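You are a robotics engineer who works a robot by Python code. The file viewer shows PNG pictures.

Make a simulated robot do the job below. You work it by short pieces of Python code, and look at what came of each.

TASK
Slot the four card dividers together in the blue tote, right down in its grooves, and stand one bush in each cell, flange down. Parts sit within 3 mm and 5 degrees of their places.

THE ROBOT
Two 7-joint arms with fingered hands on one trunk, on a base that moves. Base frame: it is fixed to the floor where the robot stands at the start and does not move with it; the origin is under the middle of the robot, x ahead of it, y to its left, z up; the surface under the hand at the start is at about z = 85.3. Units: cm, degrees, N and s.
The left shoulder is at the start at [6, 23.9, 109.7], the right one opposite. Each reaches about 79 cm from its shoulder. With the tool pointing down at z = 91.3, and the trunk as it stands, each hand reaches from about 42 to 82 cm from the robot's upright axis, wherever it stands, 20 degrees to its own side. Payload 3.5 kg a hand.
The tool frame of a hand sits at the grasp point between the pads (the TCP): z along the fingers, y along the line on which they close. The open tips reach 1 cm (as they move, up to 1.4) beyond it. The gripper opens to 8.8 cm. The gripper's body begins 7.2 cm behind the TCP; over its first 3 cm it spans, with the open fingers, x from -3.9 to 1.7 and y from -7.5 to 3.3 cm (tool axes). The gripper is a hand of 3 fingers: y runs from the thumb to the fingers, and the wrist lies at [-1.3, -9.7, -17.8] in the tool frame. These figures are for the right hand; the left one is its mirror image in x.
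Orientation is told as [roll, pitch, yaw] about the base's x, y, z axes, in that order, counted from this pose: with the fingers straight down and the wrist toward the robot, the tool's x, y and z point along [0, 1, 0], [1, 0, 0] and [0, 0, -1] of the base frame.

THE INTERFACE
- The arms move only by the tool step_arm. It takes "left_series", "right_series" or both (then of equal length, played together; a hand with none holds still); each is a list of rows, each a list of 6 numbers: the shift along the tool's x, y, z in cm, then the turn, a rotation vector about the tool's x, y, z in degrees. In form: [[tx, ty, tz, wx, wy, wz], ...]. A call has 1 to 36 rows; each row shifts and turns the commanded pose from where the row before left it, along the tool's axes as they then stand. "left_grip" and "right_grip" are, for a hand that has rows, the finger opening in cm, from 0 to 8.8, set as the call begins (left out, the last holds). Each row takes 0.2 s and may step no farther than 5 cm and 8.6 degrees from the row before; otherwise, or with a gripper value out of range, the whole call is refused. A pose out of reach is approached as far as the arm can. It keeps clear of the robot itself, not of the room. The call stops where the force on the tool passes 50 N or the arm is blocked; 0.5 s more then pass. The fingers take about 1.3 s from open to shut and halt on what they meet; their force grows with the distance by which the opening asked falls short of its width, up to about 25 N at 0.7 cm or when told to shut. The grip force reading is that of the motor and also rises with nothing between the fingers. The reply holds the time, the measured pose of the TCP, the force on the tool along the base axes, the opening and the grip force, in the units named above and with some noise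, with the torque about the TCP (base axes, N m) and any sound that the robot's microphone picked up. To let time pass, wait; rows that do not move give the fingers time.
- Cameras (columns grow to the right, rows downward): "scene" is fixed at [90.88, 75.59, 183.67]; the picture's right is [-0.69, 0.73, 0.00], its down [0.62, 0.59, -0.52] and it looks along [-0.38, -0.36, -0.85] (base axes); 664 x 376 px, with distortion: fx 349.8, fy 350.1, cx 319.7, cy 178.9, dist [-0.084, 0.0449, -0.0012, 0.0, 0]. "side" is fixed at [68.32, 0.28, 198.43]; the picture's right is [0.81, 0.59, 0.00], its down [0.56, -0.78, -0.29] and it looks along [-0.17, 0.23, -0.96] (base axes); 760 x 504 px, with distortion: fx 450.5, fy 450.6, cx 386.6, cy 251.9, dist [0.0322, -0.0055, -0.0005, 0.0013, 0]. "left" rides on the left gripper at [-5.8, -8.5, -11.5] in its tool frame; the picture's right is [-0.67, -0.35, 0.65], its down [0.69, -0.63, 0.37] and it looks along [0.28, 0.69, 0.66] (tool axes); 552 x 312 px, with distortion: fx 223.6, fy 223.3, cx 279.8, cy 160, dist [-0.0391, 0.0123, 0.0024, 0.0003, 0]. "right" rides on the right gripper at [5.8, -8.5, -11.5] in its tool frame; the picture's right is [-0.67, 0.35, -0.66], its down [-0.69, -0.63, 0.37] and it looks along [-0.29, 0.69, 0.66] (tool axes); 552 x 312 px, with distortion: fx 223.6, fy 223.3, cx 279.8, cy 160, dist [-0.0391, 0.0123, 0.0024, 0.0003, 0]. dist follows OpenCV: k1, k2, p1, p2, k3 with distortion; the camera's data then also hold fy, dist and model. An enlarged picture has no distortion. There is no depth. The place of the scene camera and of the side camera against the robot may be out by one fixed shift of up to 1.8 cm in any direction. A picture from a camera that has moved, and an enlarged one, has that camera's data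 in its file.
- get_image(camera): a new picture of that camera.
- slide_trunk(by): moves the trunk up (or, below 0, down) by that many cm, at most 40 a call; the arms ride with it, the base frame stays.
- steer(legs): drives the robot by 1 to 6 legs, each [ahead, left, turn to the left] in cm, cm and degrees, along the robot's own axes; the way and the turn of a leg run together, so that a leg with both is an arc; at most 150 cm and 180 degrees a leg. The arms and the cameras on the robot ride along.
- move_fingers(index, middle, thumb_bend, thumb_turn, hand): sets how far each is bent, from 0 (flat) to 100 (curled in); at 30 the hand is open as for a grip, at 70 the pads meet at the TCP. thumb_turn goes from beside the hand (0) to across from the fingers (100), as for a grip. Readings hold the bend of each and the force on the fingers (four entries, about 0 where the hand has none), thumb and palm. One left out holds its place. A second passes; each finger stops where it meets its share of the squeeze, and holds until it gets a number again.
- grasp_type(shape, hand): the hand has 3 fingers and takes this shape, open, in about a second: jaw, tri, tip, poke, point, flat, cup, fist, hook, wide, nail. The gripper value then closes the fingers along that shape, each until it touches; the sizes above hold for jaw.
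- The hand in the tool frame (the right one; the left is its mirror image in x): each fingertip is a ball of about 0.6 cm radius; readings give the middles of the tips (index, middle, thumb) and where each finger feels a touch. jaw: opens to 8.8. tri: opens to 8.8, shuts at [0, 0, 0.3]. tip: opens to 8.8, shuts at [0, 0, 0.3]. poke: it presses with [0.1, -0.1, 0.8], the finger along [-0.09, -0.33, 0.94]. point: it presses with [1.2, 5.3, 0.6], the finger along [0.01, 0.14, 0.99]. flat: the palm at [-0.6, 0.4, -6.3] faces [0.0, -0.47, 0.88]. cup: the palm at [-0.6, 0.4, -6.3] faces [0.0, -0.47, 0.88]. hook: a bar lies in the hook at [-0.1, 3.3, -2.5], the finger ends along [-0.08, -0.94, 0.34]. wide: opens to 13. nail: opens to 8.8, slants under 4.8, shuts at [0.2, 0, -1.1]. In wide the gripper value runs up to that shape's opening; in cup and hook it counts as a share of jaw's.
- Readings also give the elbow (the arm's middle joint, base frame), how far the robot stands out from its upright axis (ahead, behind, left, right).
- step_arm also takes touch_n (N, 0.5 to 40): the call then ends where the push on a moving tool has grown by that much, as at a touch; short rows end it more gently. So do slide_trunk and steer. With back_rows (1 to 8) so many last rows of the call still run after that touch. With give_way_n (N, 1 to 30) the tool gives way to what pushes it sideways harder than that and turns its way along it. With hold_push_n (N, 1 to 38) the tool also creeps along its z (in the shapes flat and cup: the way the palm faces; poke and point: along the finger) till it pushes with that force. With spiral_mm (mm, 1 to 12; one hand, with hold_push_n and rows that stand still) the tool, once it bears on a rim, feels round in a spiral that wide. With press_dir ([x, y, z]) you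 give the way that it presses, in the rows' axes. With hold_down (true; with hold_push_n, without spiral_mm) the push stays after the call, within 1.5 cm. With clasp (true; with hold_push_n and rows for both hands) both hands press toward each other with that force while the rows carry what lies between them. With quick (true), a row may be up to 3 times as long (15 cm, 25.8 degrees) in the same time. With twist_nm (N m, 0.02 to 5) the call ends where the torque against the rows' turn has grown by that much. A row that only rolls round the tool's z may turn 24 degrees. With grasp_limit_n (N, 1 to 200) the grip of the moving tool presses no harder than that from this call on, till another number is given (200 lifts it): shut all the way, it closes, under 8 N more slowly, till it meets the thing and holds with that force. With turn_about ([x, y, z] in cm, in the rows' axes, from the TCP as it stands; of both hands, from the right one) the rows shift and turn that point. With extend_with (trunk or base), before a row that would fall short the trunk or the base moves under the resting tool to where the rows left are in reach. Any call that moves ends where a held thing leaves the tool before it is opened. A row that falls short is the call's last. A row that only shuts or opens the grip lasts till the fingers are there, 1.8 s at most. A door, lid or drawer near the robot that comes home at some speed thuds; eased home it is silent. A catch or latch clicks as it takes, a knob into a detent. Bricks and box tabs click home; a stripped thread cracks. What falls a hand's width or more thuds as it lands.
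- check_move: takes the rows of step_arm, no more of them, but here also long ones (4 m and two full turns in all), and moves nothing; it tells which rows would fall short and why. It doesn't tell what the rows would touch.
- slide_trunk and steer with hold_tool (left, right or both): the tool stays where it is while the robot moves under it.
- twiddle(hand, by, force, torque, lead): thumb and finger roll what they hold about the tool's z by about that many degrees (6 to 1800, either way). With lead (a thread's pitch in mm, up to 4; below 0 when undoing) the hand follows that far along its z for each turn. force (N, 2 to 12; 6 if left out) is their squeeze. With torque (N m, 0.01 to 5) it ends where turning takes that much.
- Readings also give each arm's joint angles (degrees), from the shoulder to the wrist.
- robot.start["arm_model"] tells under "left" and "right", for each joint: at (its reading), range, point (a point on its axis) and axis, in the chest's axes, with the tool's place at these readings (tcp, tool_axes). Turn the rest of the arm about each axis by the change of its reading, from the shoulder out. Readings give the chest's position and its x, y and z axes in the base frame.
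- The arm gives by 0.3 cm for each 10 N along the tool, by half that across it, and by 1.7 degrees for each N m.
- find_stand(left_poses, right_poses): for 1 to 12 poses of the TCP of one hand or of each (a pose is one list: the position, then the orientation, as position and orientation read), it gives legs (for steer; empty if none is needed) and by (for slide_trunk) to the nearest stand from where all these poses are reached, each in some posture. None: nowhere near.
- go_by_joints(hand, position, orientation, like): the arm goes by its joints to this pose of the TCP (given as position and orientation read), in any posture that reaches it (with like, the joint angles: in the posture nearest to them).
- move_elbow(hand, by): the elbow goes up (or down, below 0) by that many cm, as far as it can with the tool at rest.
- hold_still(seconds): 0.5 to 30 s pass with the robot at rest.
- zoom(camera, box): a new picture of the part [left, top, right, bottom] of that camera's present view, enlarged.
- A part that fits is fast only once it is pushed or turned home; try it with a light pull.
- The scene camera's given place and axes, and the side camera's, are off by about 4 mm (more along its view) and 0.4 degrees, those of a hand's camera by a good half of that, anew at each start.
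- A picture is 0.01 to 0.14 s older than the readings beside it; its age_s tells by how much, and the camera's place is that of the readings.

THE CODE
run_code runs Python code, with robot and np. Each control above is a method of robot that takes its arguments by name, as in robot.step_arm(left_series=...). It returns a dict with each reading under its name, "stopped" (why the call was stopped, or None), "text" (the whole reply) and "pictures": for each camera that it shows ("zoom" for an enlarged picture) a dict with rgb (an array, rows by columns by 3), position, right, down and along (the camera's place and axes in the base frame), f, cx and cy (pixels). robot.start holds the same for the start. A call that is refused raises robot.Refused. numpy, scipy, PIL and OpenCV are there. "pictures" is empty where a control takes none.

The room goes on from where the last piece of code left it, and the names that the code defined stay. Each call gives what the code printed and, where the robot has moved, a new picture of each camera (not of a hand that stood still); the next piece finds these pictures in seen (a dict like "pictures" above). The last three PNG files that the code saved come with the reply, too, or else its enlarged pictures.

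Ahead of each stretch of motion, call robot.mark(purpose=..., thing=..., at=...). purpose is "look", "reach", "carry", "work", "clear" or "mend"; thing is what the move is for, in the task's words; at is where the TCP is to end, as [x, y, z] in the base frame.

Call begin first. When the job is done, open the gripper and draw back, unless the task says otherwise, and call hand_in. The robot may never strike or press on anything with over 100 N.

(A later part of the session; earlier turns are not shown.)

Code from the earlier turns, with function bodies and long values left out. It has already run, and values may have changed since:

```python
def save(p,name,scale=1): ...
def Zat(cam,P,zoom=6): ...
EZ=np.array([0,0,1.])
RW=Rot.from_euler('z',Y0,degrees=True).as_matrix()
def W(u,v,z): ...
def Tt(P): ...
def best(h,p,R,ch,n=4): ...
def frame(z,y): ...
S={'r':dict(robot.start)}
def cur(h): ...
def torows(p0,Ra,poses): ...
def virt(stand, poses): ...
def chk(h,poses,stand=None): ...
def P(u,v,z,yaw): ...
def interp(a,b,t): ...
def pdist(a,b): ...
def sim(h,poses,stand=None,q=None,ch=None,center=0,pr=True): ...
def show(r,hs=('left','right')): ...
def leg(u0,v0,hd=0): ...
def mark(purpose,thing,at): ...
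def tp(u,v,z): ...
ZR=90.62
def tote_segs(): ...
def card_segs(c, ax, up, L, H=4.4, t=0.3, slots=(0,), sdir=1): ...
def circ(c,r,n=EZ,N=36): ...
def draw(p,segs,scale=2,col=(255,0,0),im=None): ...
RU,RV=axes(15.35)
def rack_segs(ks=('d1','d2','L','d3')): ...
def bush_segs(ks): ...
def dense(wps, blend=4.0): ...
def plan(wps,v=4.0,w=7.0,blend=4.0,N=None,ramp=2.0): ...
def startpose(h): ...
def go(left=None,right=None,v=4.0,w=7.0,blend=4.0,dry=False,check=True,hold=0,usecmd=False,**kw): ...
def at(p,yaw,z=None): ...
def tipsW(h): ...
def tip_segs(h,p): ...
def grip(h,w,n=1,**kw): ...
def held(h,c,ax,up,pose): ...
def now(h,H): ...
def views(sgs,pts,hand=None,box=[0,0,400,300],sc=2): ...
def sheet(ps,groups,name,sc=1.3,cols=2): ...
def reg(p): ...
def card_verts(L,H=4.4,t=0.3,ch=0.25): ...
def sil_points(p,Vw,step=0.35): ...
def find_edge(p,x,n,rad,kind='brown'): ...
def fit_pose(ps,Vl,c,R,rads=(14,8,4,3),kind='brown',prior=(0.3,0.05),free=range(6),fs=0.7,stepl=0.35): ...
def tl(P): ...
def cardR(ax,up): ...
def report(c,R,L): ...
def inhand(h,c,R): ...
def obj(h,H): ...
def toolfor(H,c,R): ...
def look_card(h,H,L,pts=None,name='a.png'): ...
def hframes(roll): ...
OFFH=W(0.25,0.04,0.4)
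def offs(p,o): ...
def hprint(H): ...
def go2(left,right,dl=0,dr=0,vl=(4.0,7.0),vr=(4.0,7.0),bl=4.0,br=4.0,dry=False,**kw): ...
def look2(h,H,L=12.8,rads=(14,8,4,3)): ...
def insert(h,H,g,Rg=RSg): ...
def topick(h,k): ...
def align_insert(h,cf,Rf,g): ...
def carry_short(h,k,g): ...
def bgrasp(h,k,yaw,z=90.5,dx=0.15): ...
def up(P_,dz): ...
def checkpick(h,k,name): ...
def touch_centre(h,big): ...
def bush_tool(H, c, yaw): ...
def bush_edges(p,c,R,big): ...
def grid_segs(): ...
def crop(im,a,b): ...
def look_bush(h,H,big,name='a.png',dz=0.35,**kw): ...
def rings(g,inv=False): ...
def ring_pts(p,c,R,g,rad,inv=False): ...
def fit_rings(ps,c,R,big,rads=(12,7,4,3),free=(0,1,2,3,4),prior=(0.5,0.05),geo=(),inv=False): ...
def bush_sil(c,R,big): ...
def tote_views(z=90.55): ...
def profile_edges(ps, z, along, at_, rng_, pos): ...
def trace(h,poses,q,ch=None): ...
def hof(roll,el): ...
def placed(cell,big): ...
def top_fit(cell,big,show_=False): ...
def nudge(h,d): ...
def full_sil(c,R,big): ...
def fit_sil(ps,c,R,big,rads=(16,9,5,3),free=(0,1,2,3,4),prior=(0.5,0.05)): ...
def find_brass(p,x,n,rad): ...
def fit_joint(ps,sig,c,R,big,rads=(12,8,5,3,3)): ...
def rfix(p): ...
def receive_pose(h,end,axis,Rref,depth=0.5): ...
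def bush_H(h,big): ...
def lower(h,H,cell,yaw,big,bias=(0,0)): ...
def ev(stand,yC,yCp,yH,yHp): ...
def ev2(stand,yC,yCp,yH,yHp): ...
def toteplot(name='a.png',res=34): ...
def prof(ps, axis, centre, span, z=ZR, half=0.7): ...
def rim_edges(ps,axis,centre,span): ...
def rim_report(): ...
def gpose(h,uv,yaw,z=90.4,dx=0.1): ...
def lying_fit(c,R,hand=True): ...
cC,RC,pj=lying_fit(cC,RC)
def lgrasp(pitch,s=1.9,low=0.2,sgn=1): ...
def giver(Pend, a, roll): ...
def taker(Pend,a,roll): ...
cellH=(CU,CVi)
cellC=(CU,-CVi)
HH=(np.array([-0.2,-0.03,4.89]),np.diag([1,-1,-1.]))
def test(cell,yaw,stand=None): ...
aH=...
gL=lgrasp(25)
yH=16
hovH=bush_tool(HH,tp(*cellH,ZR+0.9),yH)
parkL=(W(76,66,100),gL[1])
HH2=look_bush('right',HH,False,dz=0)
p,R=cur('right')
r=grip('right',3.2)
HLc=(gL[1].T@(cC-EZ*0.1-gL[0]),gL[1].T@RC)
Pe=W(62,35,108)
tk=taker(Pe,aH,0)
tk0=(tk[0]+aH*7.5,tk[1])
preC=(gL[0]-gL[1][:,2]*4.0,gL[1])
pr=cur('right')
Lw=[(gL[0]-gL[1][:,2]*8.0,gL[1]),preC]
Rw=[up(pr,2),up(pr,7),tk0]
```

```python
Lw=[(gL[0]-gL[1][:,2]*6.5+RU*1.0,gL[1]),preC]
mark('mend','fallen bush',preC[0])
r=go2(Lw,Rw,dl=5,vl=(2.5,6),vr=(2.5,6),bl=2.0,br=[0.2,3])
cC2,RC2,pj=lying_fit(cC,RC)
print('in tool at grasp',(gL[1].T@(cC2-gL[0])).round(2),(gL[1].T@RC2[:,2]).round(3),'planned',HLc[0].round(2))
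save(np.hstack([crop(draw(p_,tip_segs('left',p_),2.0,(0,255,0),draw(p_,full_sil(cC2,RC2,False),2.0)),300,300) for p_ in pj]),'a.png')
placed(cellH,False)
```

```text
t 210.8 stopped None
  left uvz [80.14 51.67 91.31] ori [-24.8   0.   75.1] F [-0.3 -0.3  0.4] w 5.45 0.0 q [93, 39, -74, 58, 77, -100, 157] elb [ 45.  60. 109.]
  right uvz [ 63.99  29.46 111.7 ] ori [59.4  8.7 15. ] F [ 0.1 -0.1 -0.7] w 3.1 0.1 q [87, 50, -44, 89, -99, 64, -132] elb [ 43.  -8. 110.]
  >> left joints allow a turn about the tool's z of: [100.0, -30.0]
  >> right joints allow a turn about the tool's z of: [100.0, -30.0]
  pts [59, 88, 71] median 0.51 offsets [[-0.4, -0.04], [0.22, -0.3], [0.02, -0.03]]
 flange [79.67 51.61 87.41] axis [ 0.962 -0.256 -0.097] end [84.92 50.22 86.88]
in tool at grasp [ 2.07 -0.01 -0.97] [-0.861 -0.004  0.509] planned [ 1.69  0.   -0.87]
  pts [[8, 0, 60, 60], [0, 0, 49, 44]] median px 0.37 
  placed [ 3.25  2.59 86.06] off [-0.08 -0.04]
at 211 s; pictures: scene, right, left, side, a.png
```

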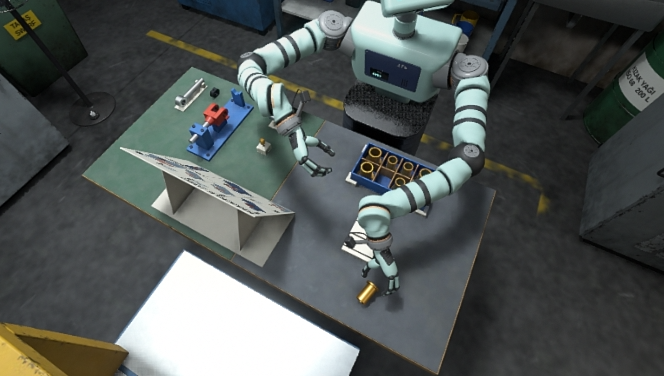

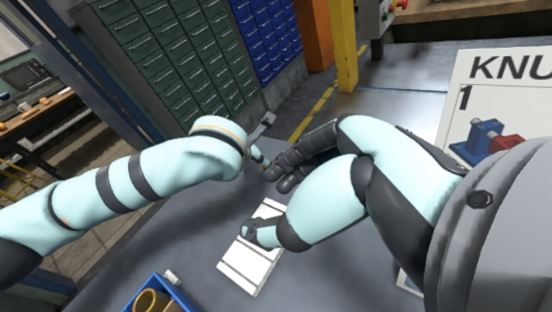

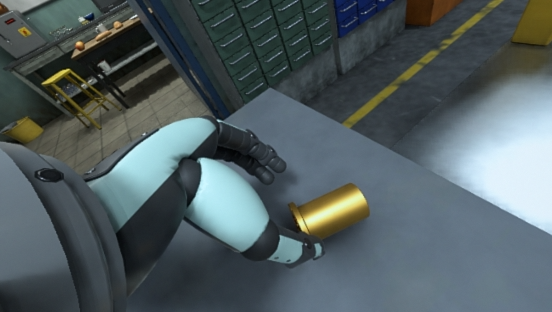

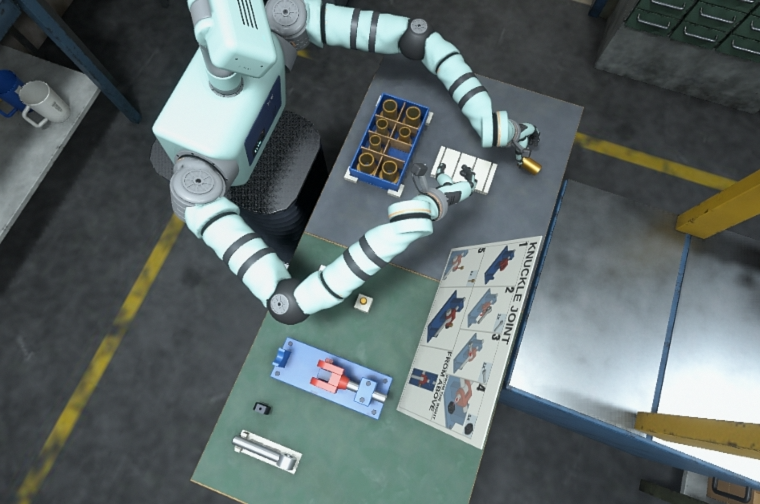

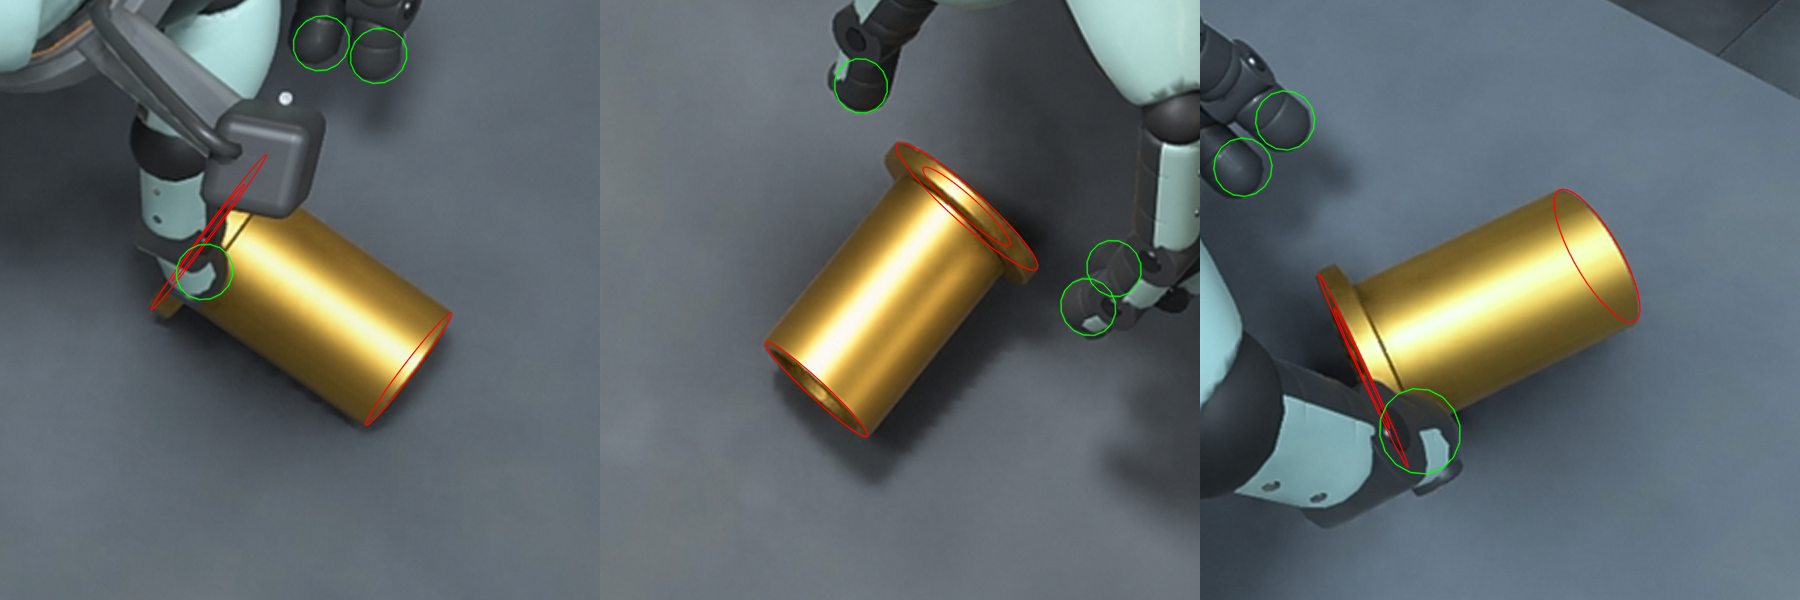

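```python
cC=cC2+EZ*0.1;RC=RC2;aC=RC[:,2].copy();ah=np.r_[aC[:2],0];ah/=np.linalg.norm(ah);yv=np.cross(EZ,ah)
gL=lgrasp(25,s=2.15,low=0.2)
mark('mend','fallen bush',gL[0])
r=go(left=[gL],v=1.0,w=2,left_grip=5.0)
cC3,RC3,pj=lying_fit(cC2,RC2)
Hx=inhand('left',cC3,RC3);print(Hx[0].round(2),Hx[1][:,2].round(3))
for t in[(-0.5,2.1,0.3),(0.9,2.1,0.3),(0,-2.1,0.3)]:
    d=np.array(t)-Hx[0];a_=Hx[1][:,2];s=d@a_;n=np.cross(a_,[0,1,0]);print('s',round(s,2),'height',round(-d@n,2) ,'y',round(d[1],2))
save(np.hstack([crop(draw(p_,tip_segs('left',p_),2.0,(0,255,0),draw(p_,full_sil(cC3,RC3,False),2.0)),300,300) for p_ in pj]),'a.png')
```

```text
t 212.5 stopped None
  left uvz [81.75 50.81 87.47] ori [-25.   -0.2  75.1] F [-0.8 -0.5 -0.5] w 4.86 0.1 q [91, 32, -75, 47, 71, -92, 153] elb [ 45.  57. 107.]
  >> left joints allow a turn about the tool's z of: [140.0, -10.0]
  pts [42, 90, 56] median 0.52 offsets [[-0.32, -0.02], [0.14, -0.34], [0.02, -0.02]]
 flange [79.73 51.54 87.65] axis [ 0.96  -0.261 -0.103] end [84.97 50.11 87.09]
[ 1.86  0.19 -1.07] [-0.858 -0.006  0.513]
s 2.72 height -0.04 y 1.91
s 1.52 height 0.68 y 1.91
s 2.31 height 0.22 y -2.29
at 213 s; pictures: scene, left, side, a.png
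```

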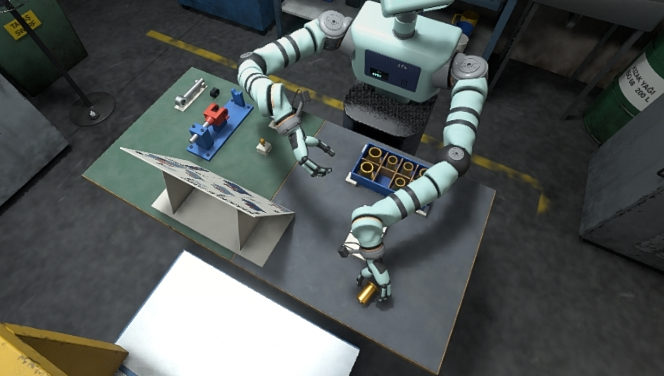

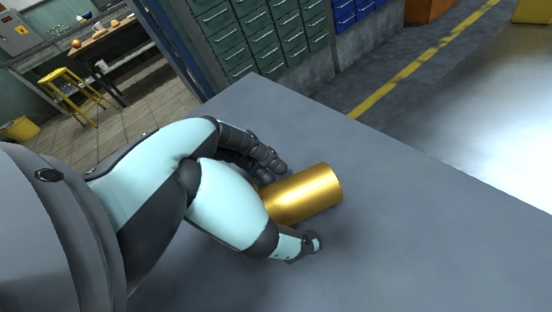

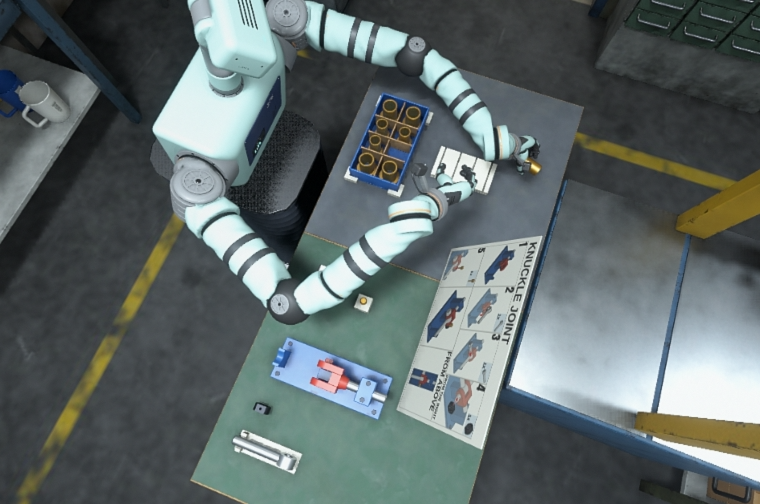

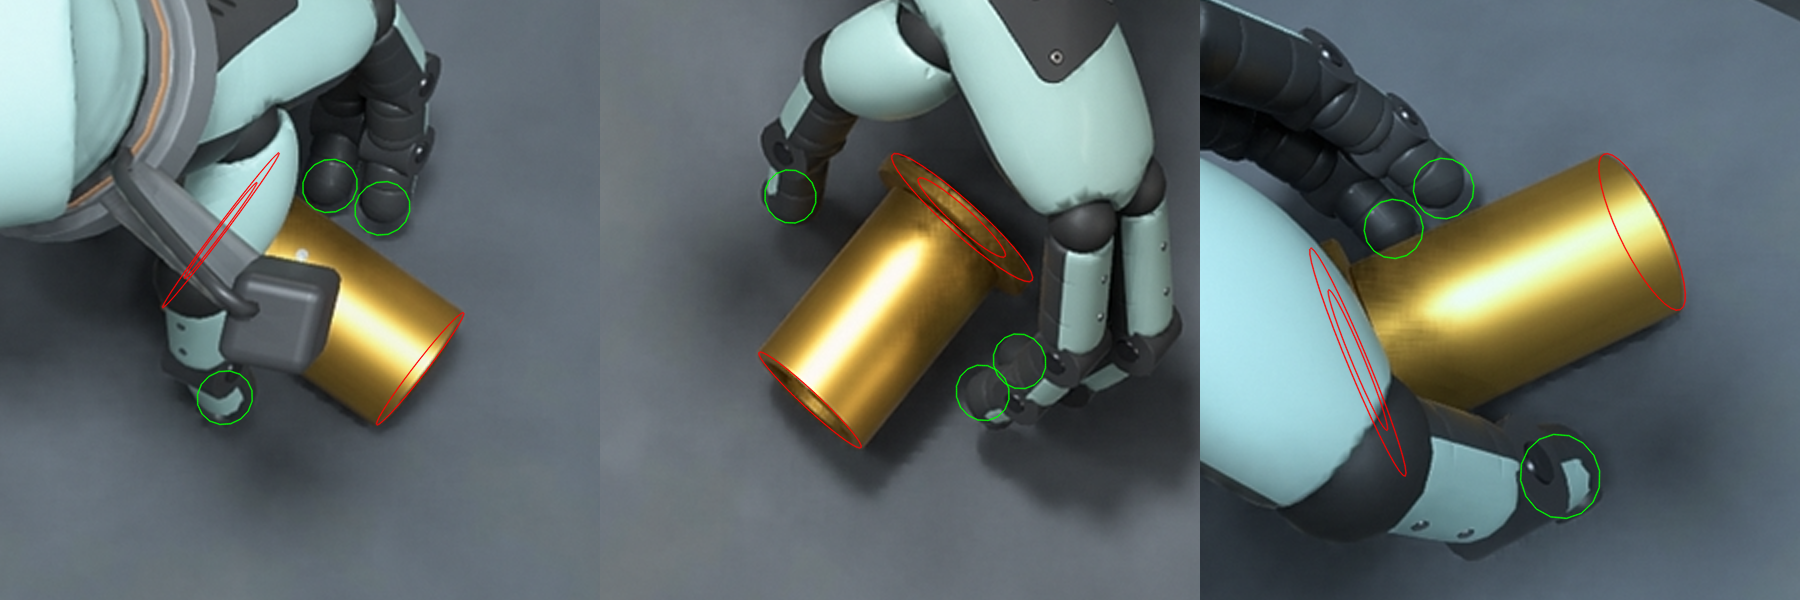

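```python
r=grip('left',0,grasp_limit_n=15)
print(r.get('left_touch'))
cC4,RC4,pj=lying_fit(cC3,RC3)
Hx=inhand('left',cC4,RC4);print(Hx[0].round(2),Hx[1][:,2].round(3))
save(np.hstack([crop(draw(p_,full_sil(cC4,RC4,False),2.0),300,300) for p_ in pj]),'a.png')
```

```text
t 214.2 stopped None
  left uvz [81.78 50.89 87.21] ori [-25.2  -0.2  75. ] F [-0.  -0.4 -0.1] w 2.63 14.9 q [91, 32, -75, 47, 71, -92, 153] elb [ 45.  57. 107.]
  >> left joints allow a turn about the tool's z of: [140.0, -10.0]
   tips [[-0.53, 1.83, 0.32], [1.16, 1.7, 0.28], [-0.04, -1.87, 0.15]] ff [9.5, 4.5, 0.1, 0.1, 13.4, 0.0]
[[-0.47, 1.48, 0.27], [0.92, 1.44, 0.2], [-0.1, -1.45, 0.22]]
  pts [49, 89, 44] median 0.49 offsets [[-0.32, -0.05], [0.21, -0.28], [0.02, -0.02]]
 flange [79.7  51.55 87.54] axis [ 0.962 -0.255 -0.099] end [84.95 50.16 87.  ]
[ 1.83  0.1  -1.23] [-0.858  0.002  0.513]
at 214 s; pictures: scene, left, side, a.png
```

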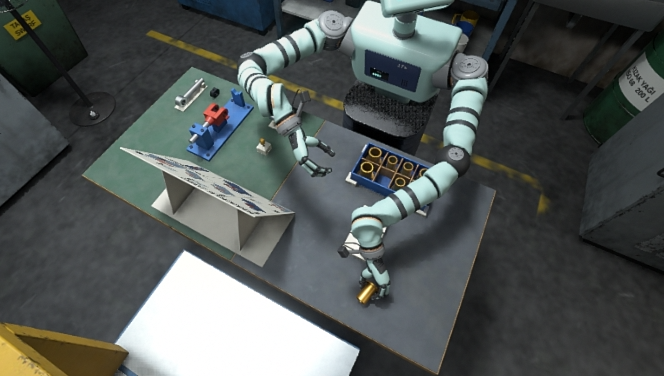

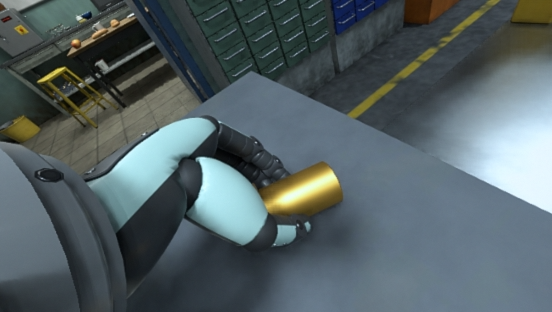

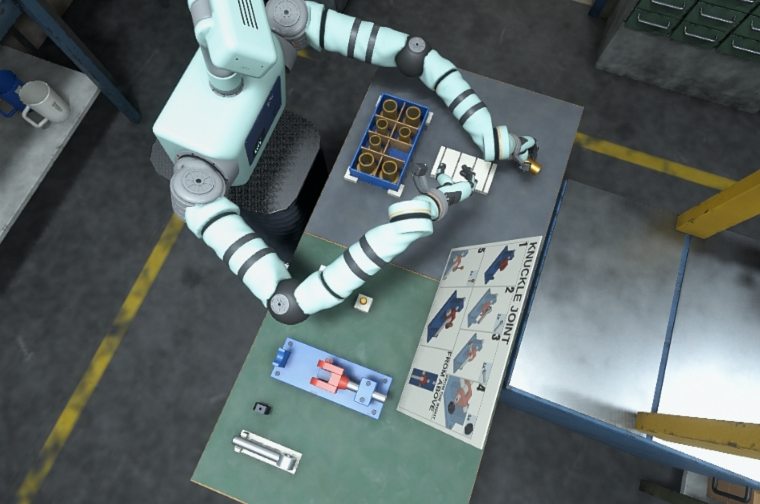

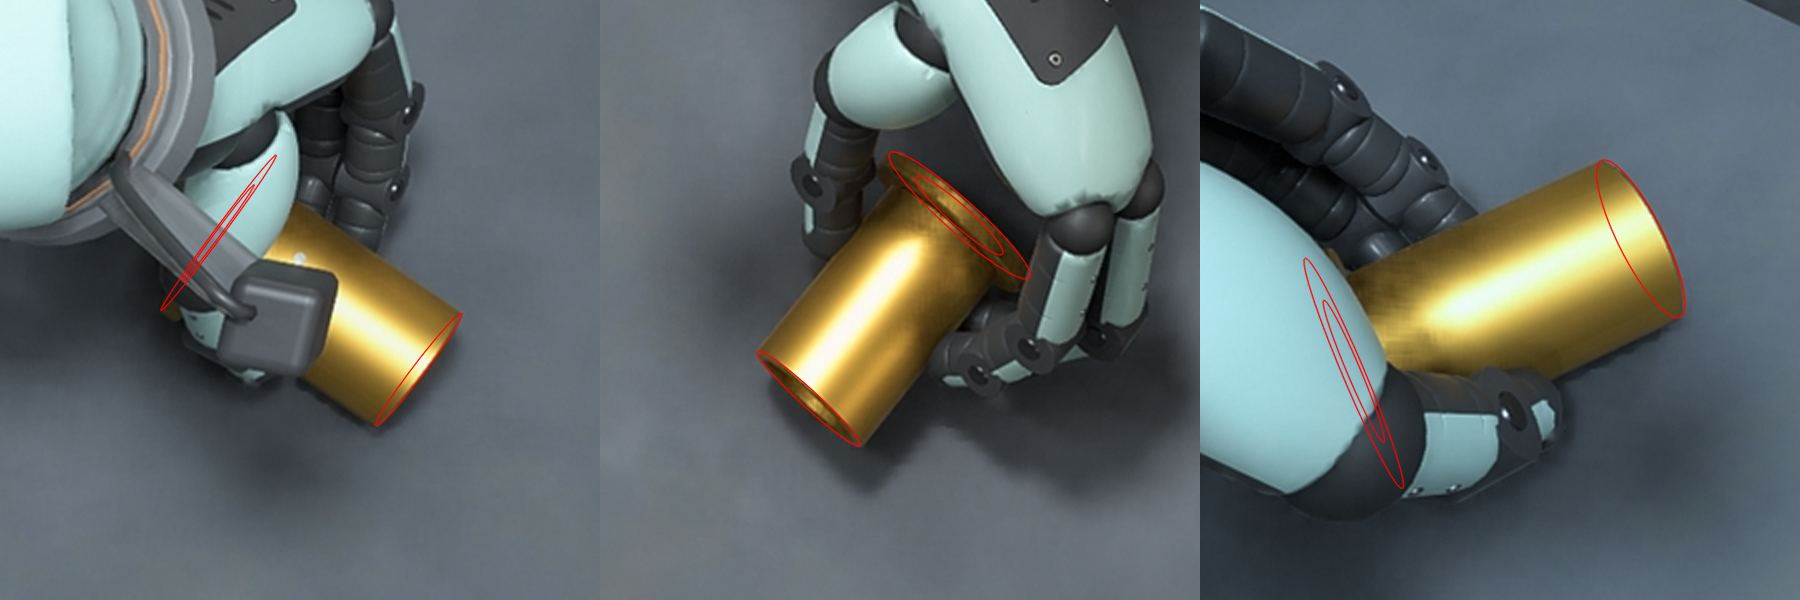

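```python
HLc=Hx;aT=HLc[1][:,2]
pl=cur('left');l1=(pl[0]+EZ*4.5-RU*1.5,pl[1])
mark('mend','fallen bush',l1[0])
r=go(left=[up(pl,1.2),l1],v=1.0,w=2,blend=0.5)
print(r['left_fingertips'],r['left_finger forces'],r.get('left_touch'))
cC5,RC5,pj=lying_fit(*obj('left',HLc))
Hx=inhand('left',cC5,RC5);print(Hx[0].round(2),Hx[1][:,2].round(3))
HLc=Hx;aT=HLc[1][:,2]
gv=giver(Pe,aH,-25);gv0=(gv[0]-aH*3,gv[1])
Lw=[interp(cur('left'),gv0,0.5),gv0,gv];Lw[0]=(Lw[0][0]+RV*3+EZ*1,Lw[0][1])
print(trace('left',Lw,r['left_joint angles']));go(left=Lw,v=2.2,w=5.5,blend=[5,1.5],dry=True)
print(Tt(gv[0]).round(1),(RW.T@gv[1]).round(2))
# nearest approach between the left hand's points and the right fingertips on the way
pr=cur('right');RP=np.array([pr[0]+pr[1]@np.array(t) for t in[(0.5,3,0.3),(-0.9,3,0.3),(0,-3,0.3),(0,0,-7),(5.8,-8.5,-11.5),(0,4.5,-4)]])
dm=[]
for P_ in plan([cur('left')]+Lw,2.2,5.5,[5,1.5]):
    LP=np.array([P_[0]+P_[1]@np.array(t) for t in[(-5.8,-8.5,-11.5),(0,0,-7),(0,-4,-4),(0,4,-4),HLc[0]+aT*5.46,(1.3,-9.7,-17.8)]])
    dm.append(np.linalg.norm(LP[:,None]-RP[None],axis=2).min(1))
print(np.array(dm).min(0).round(1))
```

```text
t 215.9 stopped None
  left uvz [80.35 50.99 91.79] ori [-25.2  -0.2  75. ] F [ 0.3 -0.2 -1.9] w 2.31 14.8 q [93, 38, -72, 58, 76, -102, 157] elb [ 45.  59. 109.]
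  >> left joints allow a turn about the tool's z of: [100.0, -20.0]
[[-0.53, 1.83, 0.32], [0.88, 1.71, 0.25], [-0.04, -1.87, 0.15]] [8.6, 4.8, 0.0, 0.0, 13.1, 0.1] [[-0.42, 1.43, 0.34], [0.86, 1.28, 0.21], [-0.01, -1.6, 0.19]]
  pts [53, 89, 51] median 0.51 offsets [[-0.33, -0.07], [0.28, -0.2], [0.02, -0.01]]
 flange [78.27 51.72 92.17] axis [ 0.951 -0.266 -0.158] end [83.46 50.27 91.31]
[ 1.83  0.17 -1.28] [-0.826 -0.011  0.563]
([array([ 80.93004661,  67.51183025, -54.16430547,  97.13666119,  91.98019516, -78.75584438, 136.35966925]), array([ 66.46470037,  70.76777845, -37.68497989, 108.31915047, 117.47453652, -57.39316196, 104.92440997]), array([ 71.87392558,  67.22854488, -40.2159698 , 106.31695977, 115.19597021, -58.92512015, 109.47366609])], 107, 0.0, 15, 11)
CHECK 18 rows: every row is in reach
[ 60.9  37.6 106.4] [[-0.48  0.86 -0.16]
 [ 0.34  0.02 -0.94]
 [-0.81 -0.51 -0.31]]
[15.5 14.6 12.9 12.3  7.3 14.1]
at 216 s; pictures: scene, left, side, 669_zoom.png, 670_zoom.png, 672_zoom.png
```

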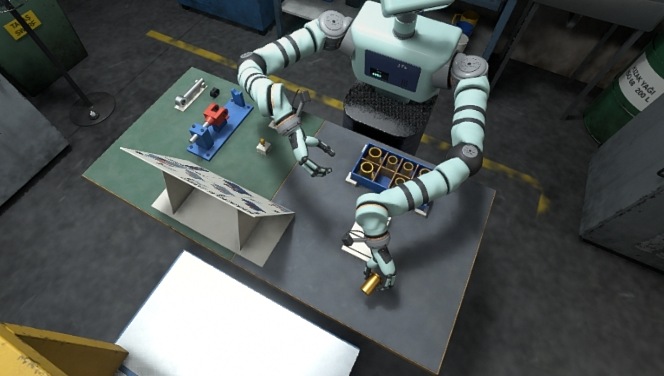

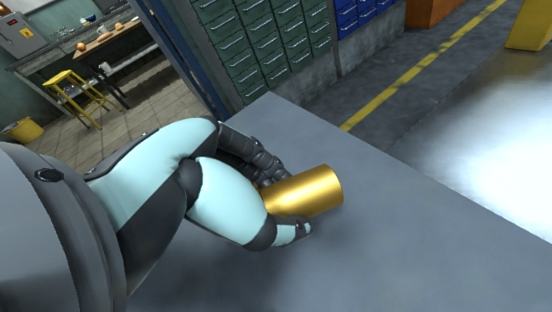

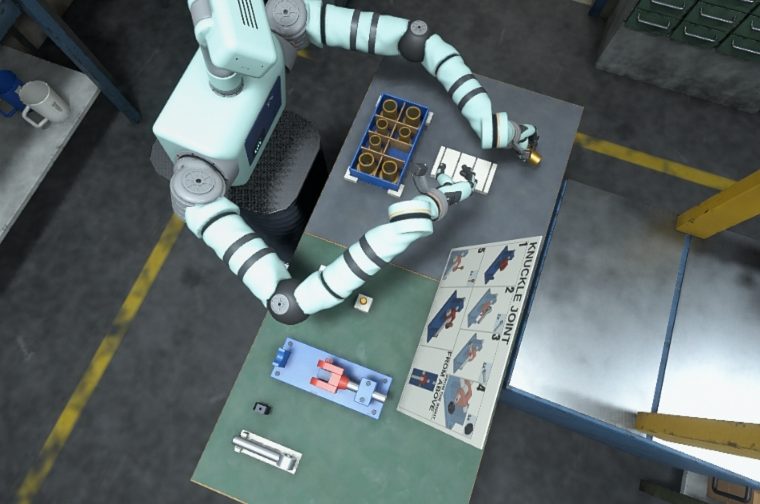

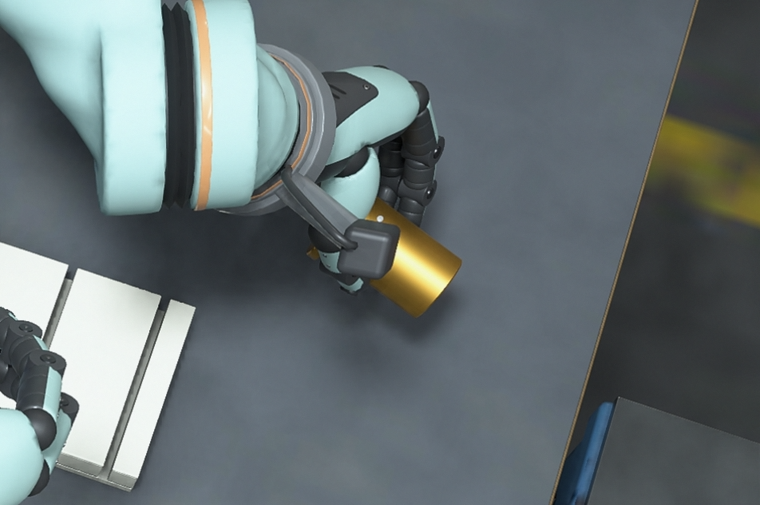

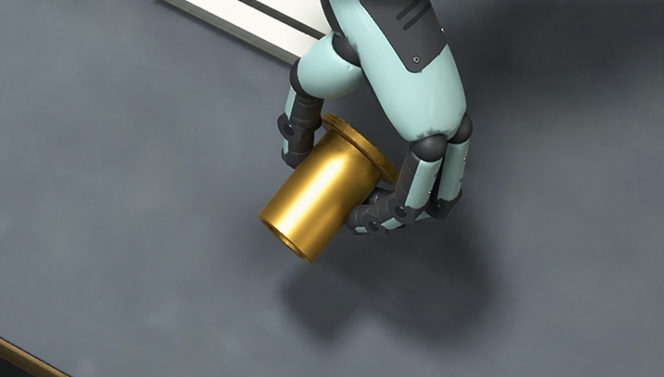

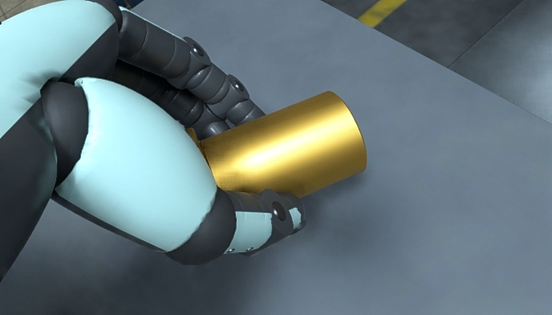

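```python
mark('mend','fallen bush (to the other hand)',gv[0])
r=go(left=Lw,v=2.2,w=5.5,blend=[5,1.5])
print(r['left_fingertips'],r['left_finger forces'],r.get('left_touch'))
def air_fit(c,R,sig=(0.3,0.3,0.1,0.15),name='a.png'):
    m=c+R[:,2]*2.7
    ps=[offs(Zat('side',m),OFFH*0.6),offs(Zat('scene',m),OFFH*0.6),rfix(Zat('right',m,2.2)),Zat('left',m,2.0)]
    c,R,pj=fit_joint(ps,list(sig),c,R,False)
    save(np.hstack([crop(draw(p_,full_sil(c,R,False),1.6),245,245) for p_ in pj]),name)
    for h in('left','right'):
        Hx=inhand(h,c,R);print('  in',h,'flange',Hx[0].round(2),'axis',Hx[1][:,2].round(3),'end',(Hx[0]+Hx[1][:,2]*5.46).round(2))
    return c,R
OFFH=np.array(OFFH)
cK,RK=air_fit(*obj('left',HLc))
```

```text
t 220.6 stopped None
  left uvz [ 60.99  37.29 106.44] ori [-69.2  30.7   1.7] F [-0.5  0.5 -1.7] w 2.32 14.5 q [74, 68, -42, 107, 115, -58, 111] elb [ 36.  75. 108.]
  >> left joints allow a turn about the tool's z of: [140.0, -70.0]
[[-0.53, 1.83, 0.32], [0.88, 1.71, 0.25], [-0.04, -1.87, 0.15]] [8.9, 4.7, 0.0, 0.1, 13.0, 0.0] [[-0.5, 1.51, 0.37], [0.85, 1.36, 0.15], [0.0, -1.45, 0.21]]
  pts [115, 80, 112, 45] median 0.5 offsets [[-0.09, 0.04], [0.16, -0.03], [0.02, -0.06], [-0.12, 0.03]]
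  in left flange [ 1.65  0.07 -1.45] axis [-0.76 -0.02  0.65] end [-2.5  -0.03  2.1 ]
  in right flange [-0.07  0.07 12.04] axis [-0.099 -0.044 -0.994] end [-0.61 -0.17  6.61]
at 221 s; pictures: scene, left, side, a.png
```

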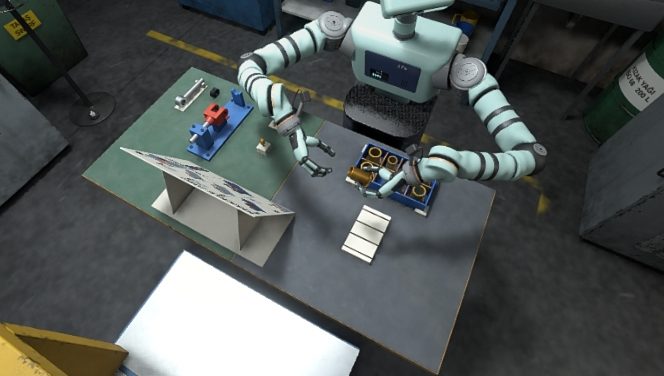

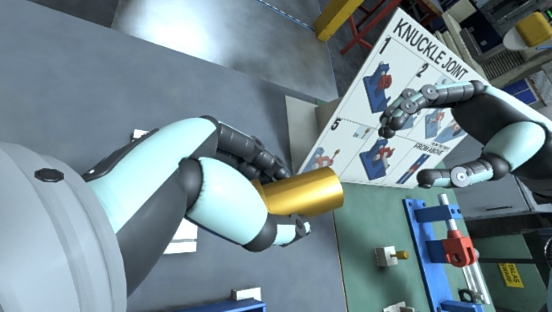

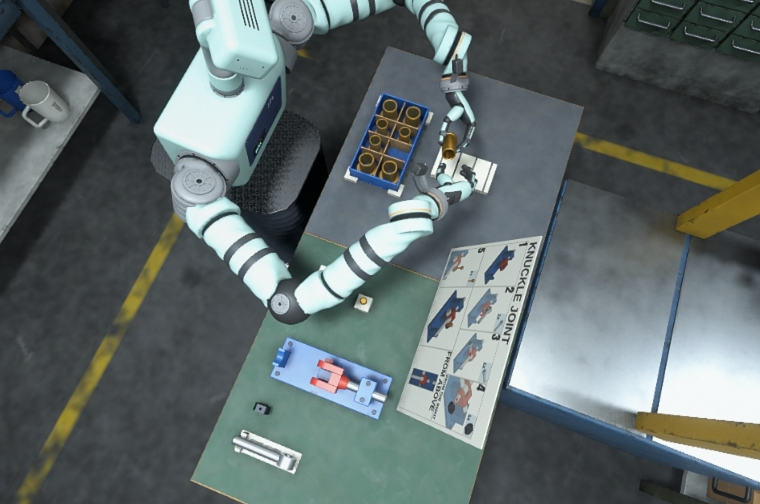

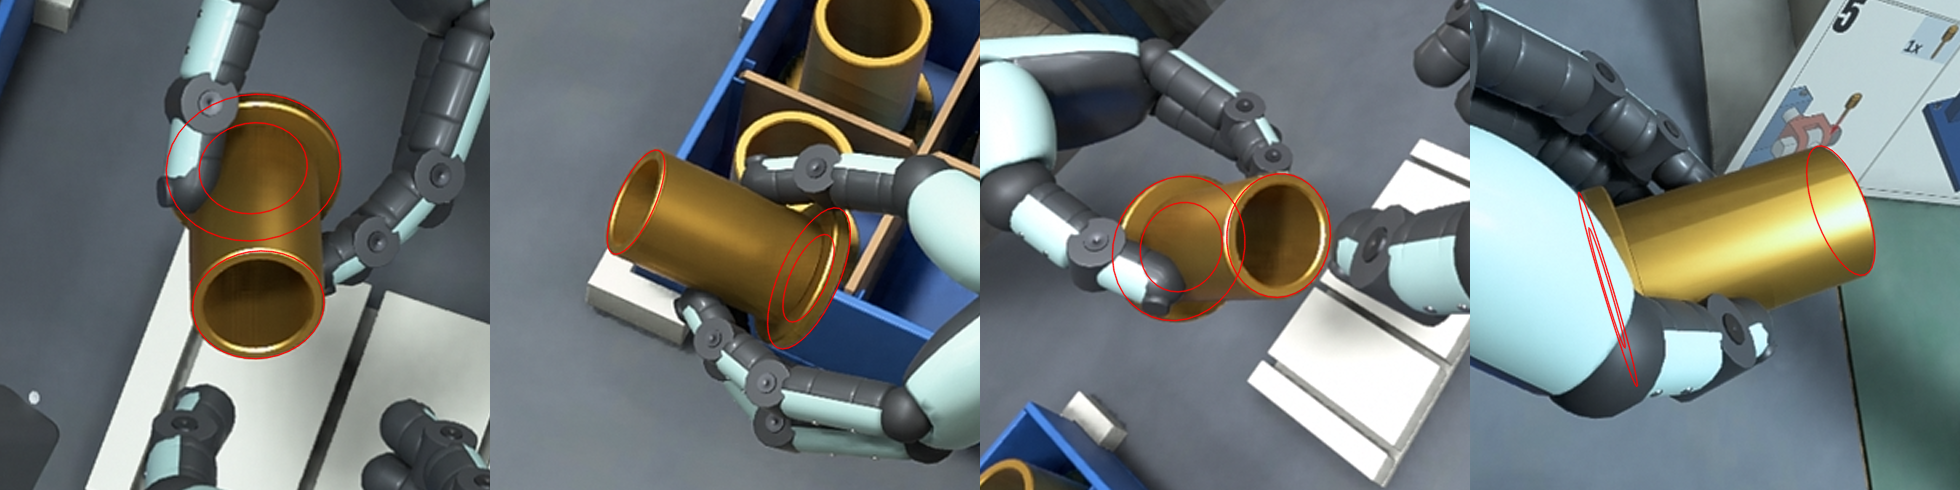

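```python
endK=cK+RK[:,2]*5.46
rp=receive_pose('right',endK,RK[:,2],cur('right')[1],depth=0.5)
mark('mend','fallen bush (tube end, from the other hand)',rp[0])
r=go(right=[(rp[0]-rp[1][:,2]*3,rp[1]),rp],v=1.3,w=3,blend=1.0,right_grip=4.7)
cK2,RK2=air_fit(cK,RK)
```

```text
t 223.3 stopped None
  right uvz [ 61.88  34.92 107.78] ori [64.8  8.  12.6] F [ 0.2 -0.6 -0.3] w 4.53 0.1 q [82, 45, -46, 98, -111, 53, -113] elb [ 43.  -7. 106.]
  >> right joints allow a turn about the tool's z of: [120.0, -30.0]
  pts [118, 83, 92, 43] median 0.49 offsets [[-0.02, -0.1], [0.29, -0.0], [0.04, -0.04], [-0.17, -0.02]]
  in left flange [ 1.65  0.02 -1.64] axis [-0.756 -0.02   0.654] end [-2.48 -0.09  1.93]
  in right flange [-0.01 -0.08  5.2 ] axis [-0.005 -0.004 -1.   ] end [-0.03 -0.11 -0.26]
at 223 s; pictures: scene, right, side, a.png
```

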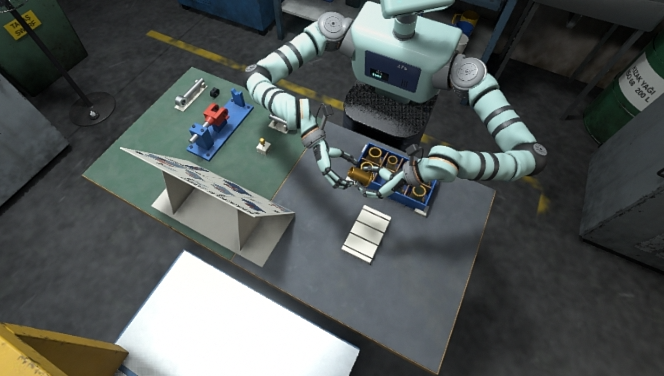

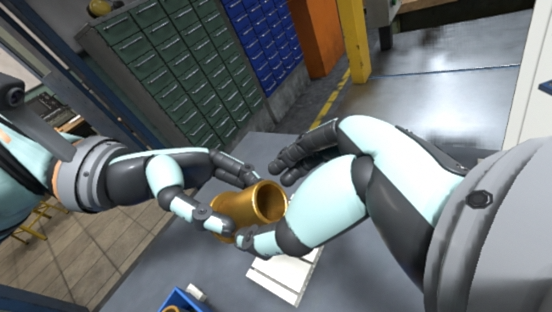

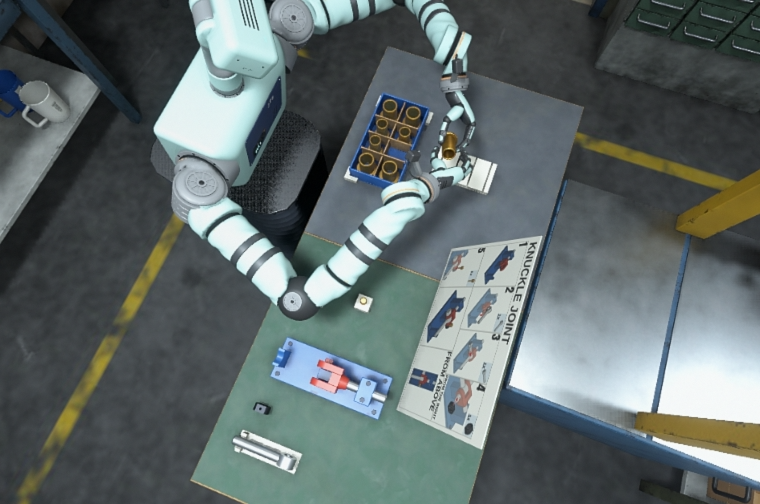

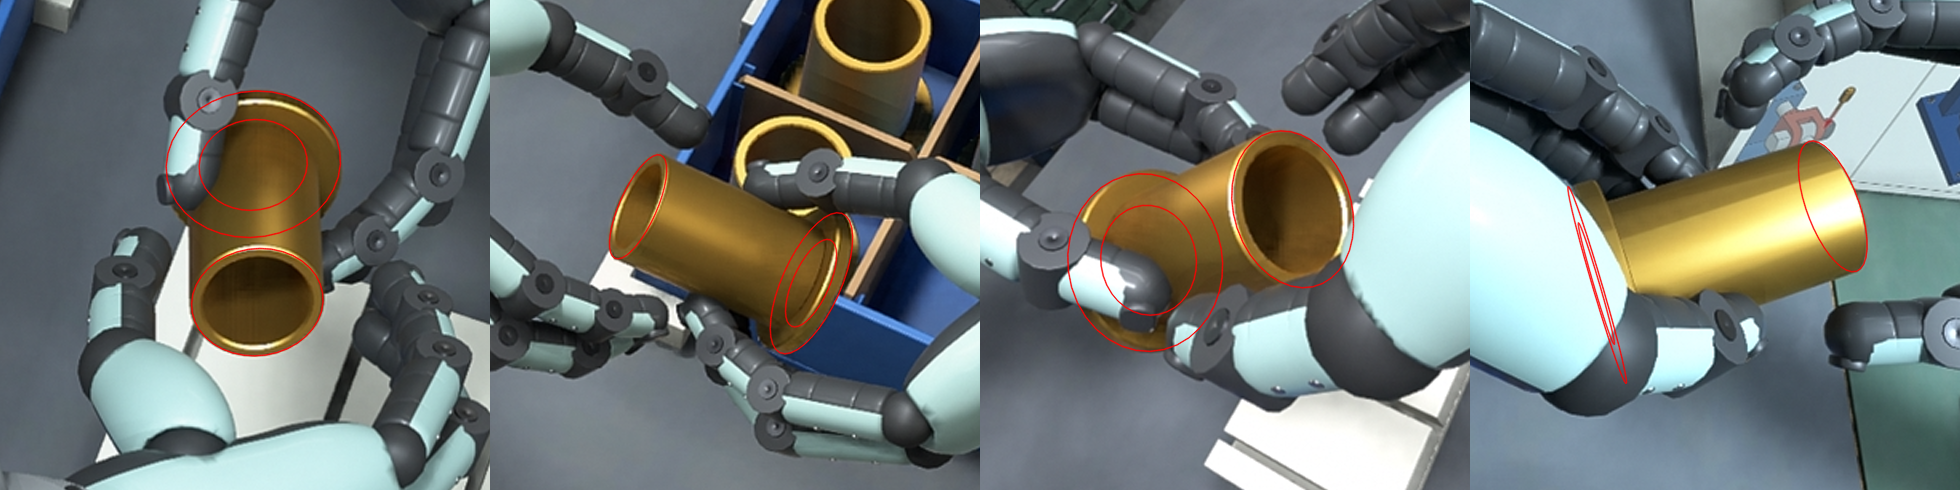

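```python
r=robot.step_arm(right_series=[[0.08,0,0.22,0,0,0]]+[[0.]*6]*5,right_grip=0);show(r)
for h in('left','right'):print(h,r[h+'_fingertips'],r[h+'_finger forces'],r.get(h+'_touch'))
cK3,RK3=air_fit(cK2,RK2)
```

```text
t 224.9 stopped None
  left uvz [ 61.   37.3 106.4] ori [-69.1  30.7   1.7] F [-0.2 -0.3 -2.5] w 2.33 14.9 q [74, 68, -42, 107, 114, -58, 111] elb [ 36.  75. 108.]
  right uvz [ 61.74  35.19 107.74] ori [64.8  7.9 12.6] F [-0.5  0.   1.6] w 2.04 25.1 q [83, 45, -46, 98, -112, 53, -112] elb [ 43.  -7. 106.]
  >> right joints allow a turn about the tool's z of: [120.0, -30.0]
left [[-0.53, 1.83, 0.32], [0.88, 1.71, 0.25], [0.04, -1.92, 0.2]] [9.6, 4.9, 0.0, 0.0, 13.1, 0.0] [[-0.41, 1.52, 0.32], [0.7, 1.33, 0.18], [-0.11, -1.44, 0.15]]
right [[0.06, 1.62, 0.25], [-1.03, 1.64, 0.26], [-0.02, -1.9, 0.16]] [18.9, 8.7, 0.0, 0.0, 23.6, 0.0] [[0.06, 1.3, 0.29], [-0.85, 1.29, 0.32], [-0.13, -1.58, 0.36]]
  pts [96, 74, 73, 35] median 0.51 offsets [[-0.06, -0.09], [0.2, -0.08], [0.06, -0.0], [-0.06, -0.02]]
  in left flange [ 1.52  0.   -1.58] axis [-0.744 -0.016  0.668] end [-2.54 -0.08  2.07]
  in right flange [-0.08 -0.02  4.78] axis [-0.025 -0.008 -1.   ] end [-0.21 -0.07 -0.68]
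at 225 s; pictures: scene, right, side, a.png
```

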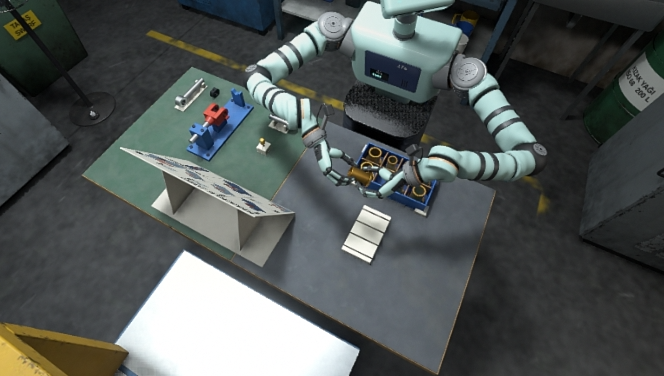

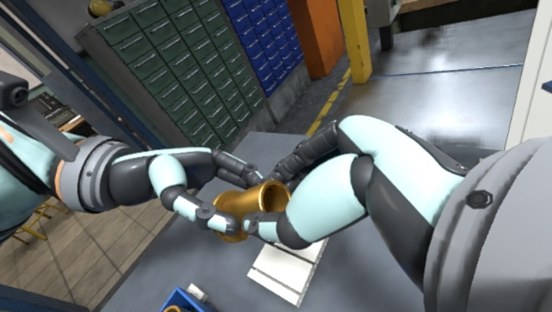

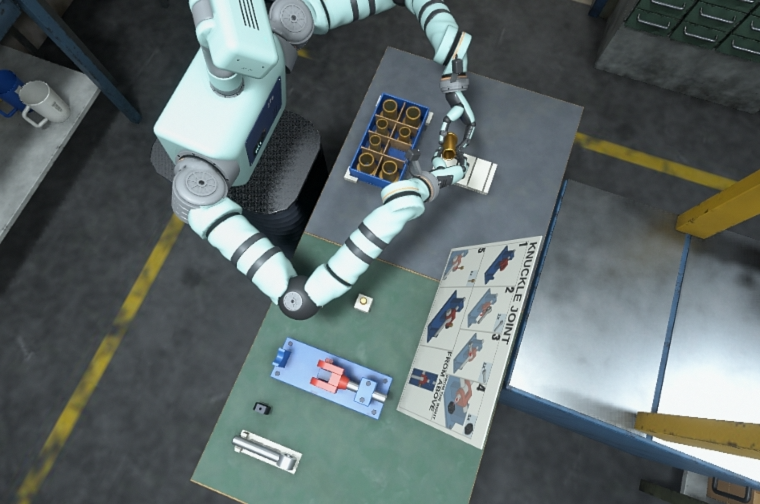

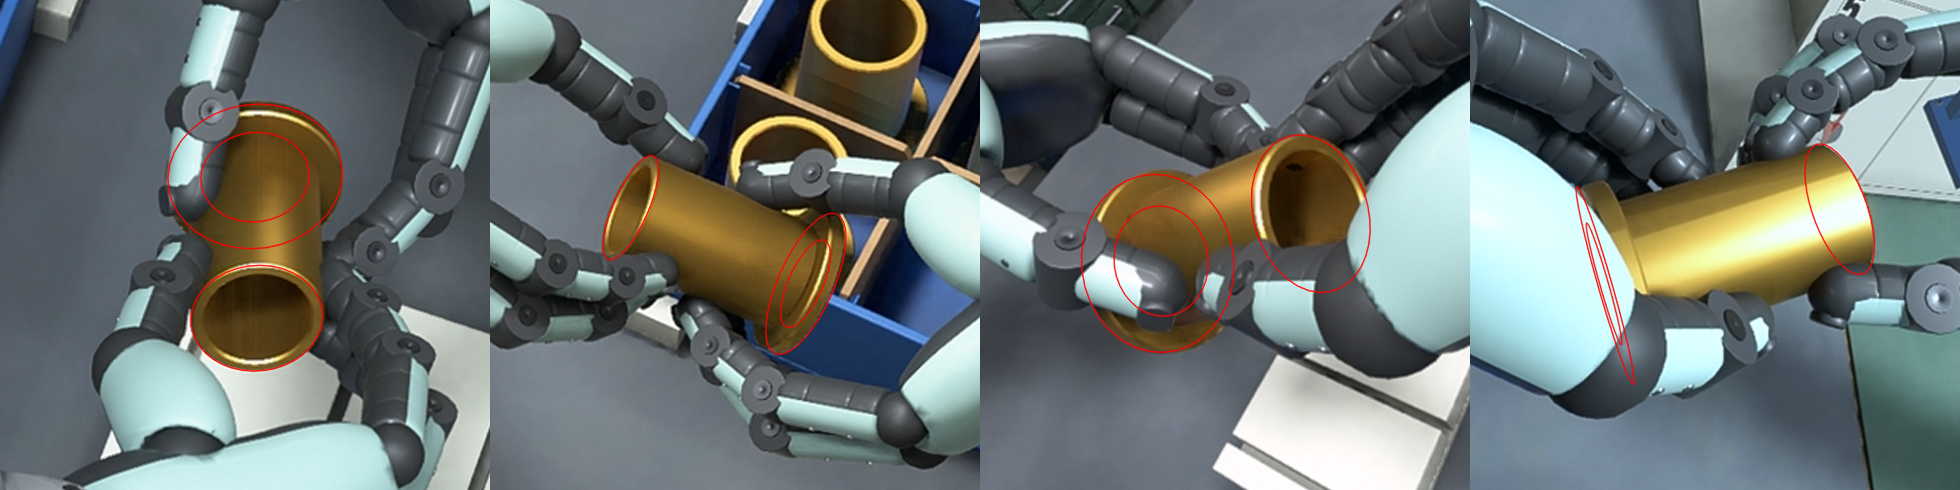

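```python
r=robot.step_arm(right_series=[[0.]*6]*2,grasp_limit_n=17);show(r)
for h in('left','right'):print(h,r[h+'_fingertips'],r[h+'_finger forces'],r.get(h+'_touch'))
HK=(np.array([-0.25,-0.03,4.8]),np.diag([1,-1,-1.]))
yK=14;hovK=bush_tool(HK,tp(*cellC,ZR+0.9),yK)
pl=cur('left');pr=cur('right');ax=RK3[:,2]
print((RW.T@ax).round(2),(RW.T@pl[1]).round(2))
endL=(W(60,66,110),pl[1])
Lw=[(pl[0]-pl[1][:,2]*3-ax*3,pl[1]),(pl[0]-pl[1][:,2]*7-ax*5,pl[1]),endL]
Rw=[(pr[0]+ax*1.5,pr[1]),up(hovK,4.5),hovK]
print(trace('left',Lw,r['left_joint angles']));print(trace('right',Rw+[up(hovK,-6)],r['right_joint angles']))
go2(Lw,Rw+[up(hovK,-6)],dr=2,vl=(3,5),vr=(2,5.5),bl=[1,3],br=[0.7,2.5,1],dry=True)
```

```text
t 225.8 stopped None
  left uvz [ 61.05  37.35 106.36] ori [-69.2  30.6   1.8] F [-0.2 -0.1 -3.3] w 2.33 14.9 q [74, 68, -42, 107, 114, -58, 111] elb [ 36.  75. 108.]
  right uvz [ 61.75  35.18 107.74] ori [64.8  8.  12.6] F [-0.2  0.1  1. ] w 1.87 11.7 q [83, 45, -46, 98, -112, 53, -112] elb [ 43.  -7. 106.]
  >> right joints allow a turn about the tool's z of: [120.0, -30.0]
left [[-0.53, 1.83, 0.32], [0.88, 1.71, 0.25], [0.04, -1.92, 0.2]] [9.7, 5.0, 0.0, 0.1, 13.6, 0.1] [[-0.42, 1.46, 0.38], [0.81, 1.27, 0.22], [0.08, -1.48, 0.25]]
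right [[0.46, 1.5, 0.32], [-0.99, 1.66, 0.37], [-0.05, -1.8, 0.28]] [8.4, 6.1, 0.0, 0.1, 13.0, 0.0] [[0.33, 1.21, 0.35], [-0.87, 1.38, 0.41], [-0.2, -1.62, 0.25]]
[ 0.25 -0.88  0.4 ] [[-0.49  0.86 -0.15]
 [ 0.34  0.03 -0.94]
 [-0.8  -0.51 -0.31]]
([array([ 66.87220403,  73.90746141, -36.81918086, 105.47601565, 123.78737577, -59.16448637, 100.67091422]), array([ 61.44976867,  78.83405397, -31.73837507, 101.1355089 , 134.39451804, -63.34319623,  90.91267237]), array([ 53.81071074,  87.35570307, -21.2064059 ,  75.37198674, 162.        , -91.35261188,  74.73095481])], 108, 0.0, 2, 8)
([array([  82.32330588,   45.99301307,  -45.15962558,   96.85712774, -109.1539411 ,   53.38502327, -114.97544571]), array([ 125.79468652,   25.67670029,  -81.70727429,  105.27111832, -134.3355018 ,   96.32727671, -112.23718642]), array([ 121.79445685,   23.44128112,  -85.14779471,  106.79262016, -139.35428045,   94.36583487, -107.40078773]), array([ 116.31987177,   20.00352445,  -90.21823944,  106.83003765, -146.22170201,   91.84098957, -101.77425323])], 106, 0.0, 18, 5)
CHECK 22 rows: every row is in reach
at 226 s; pictures: scene, side
```

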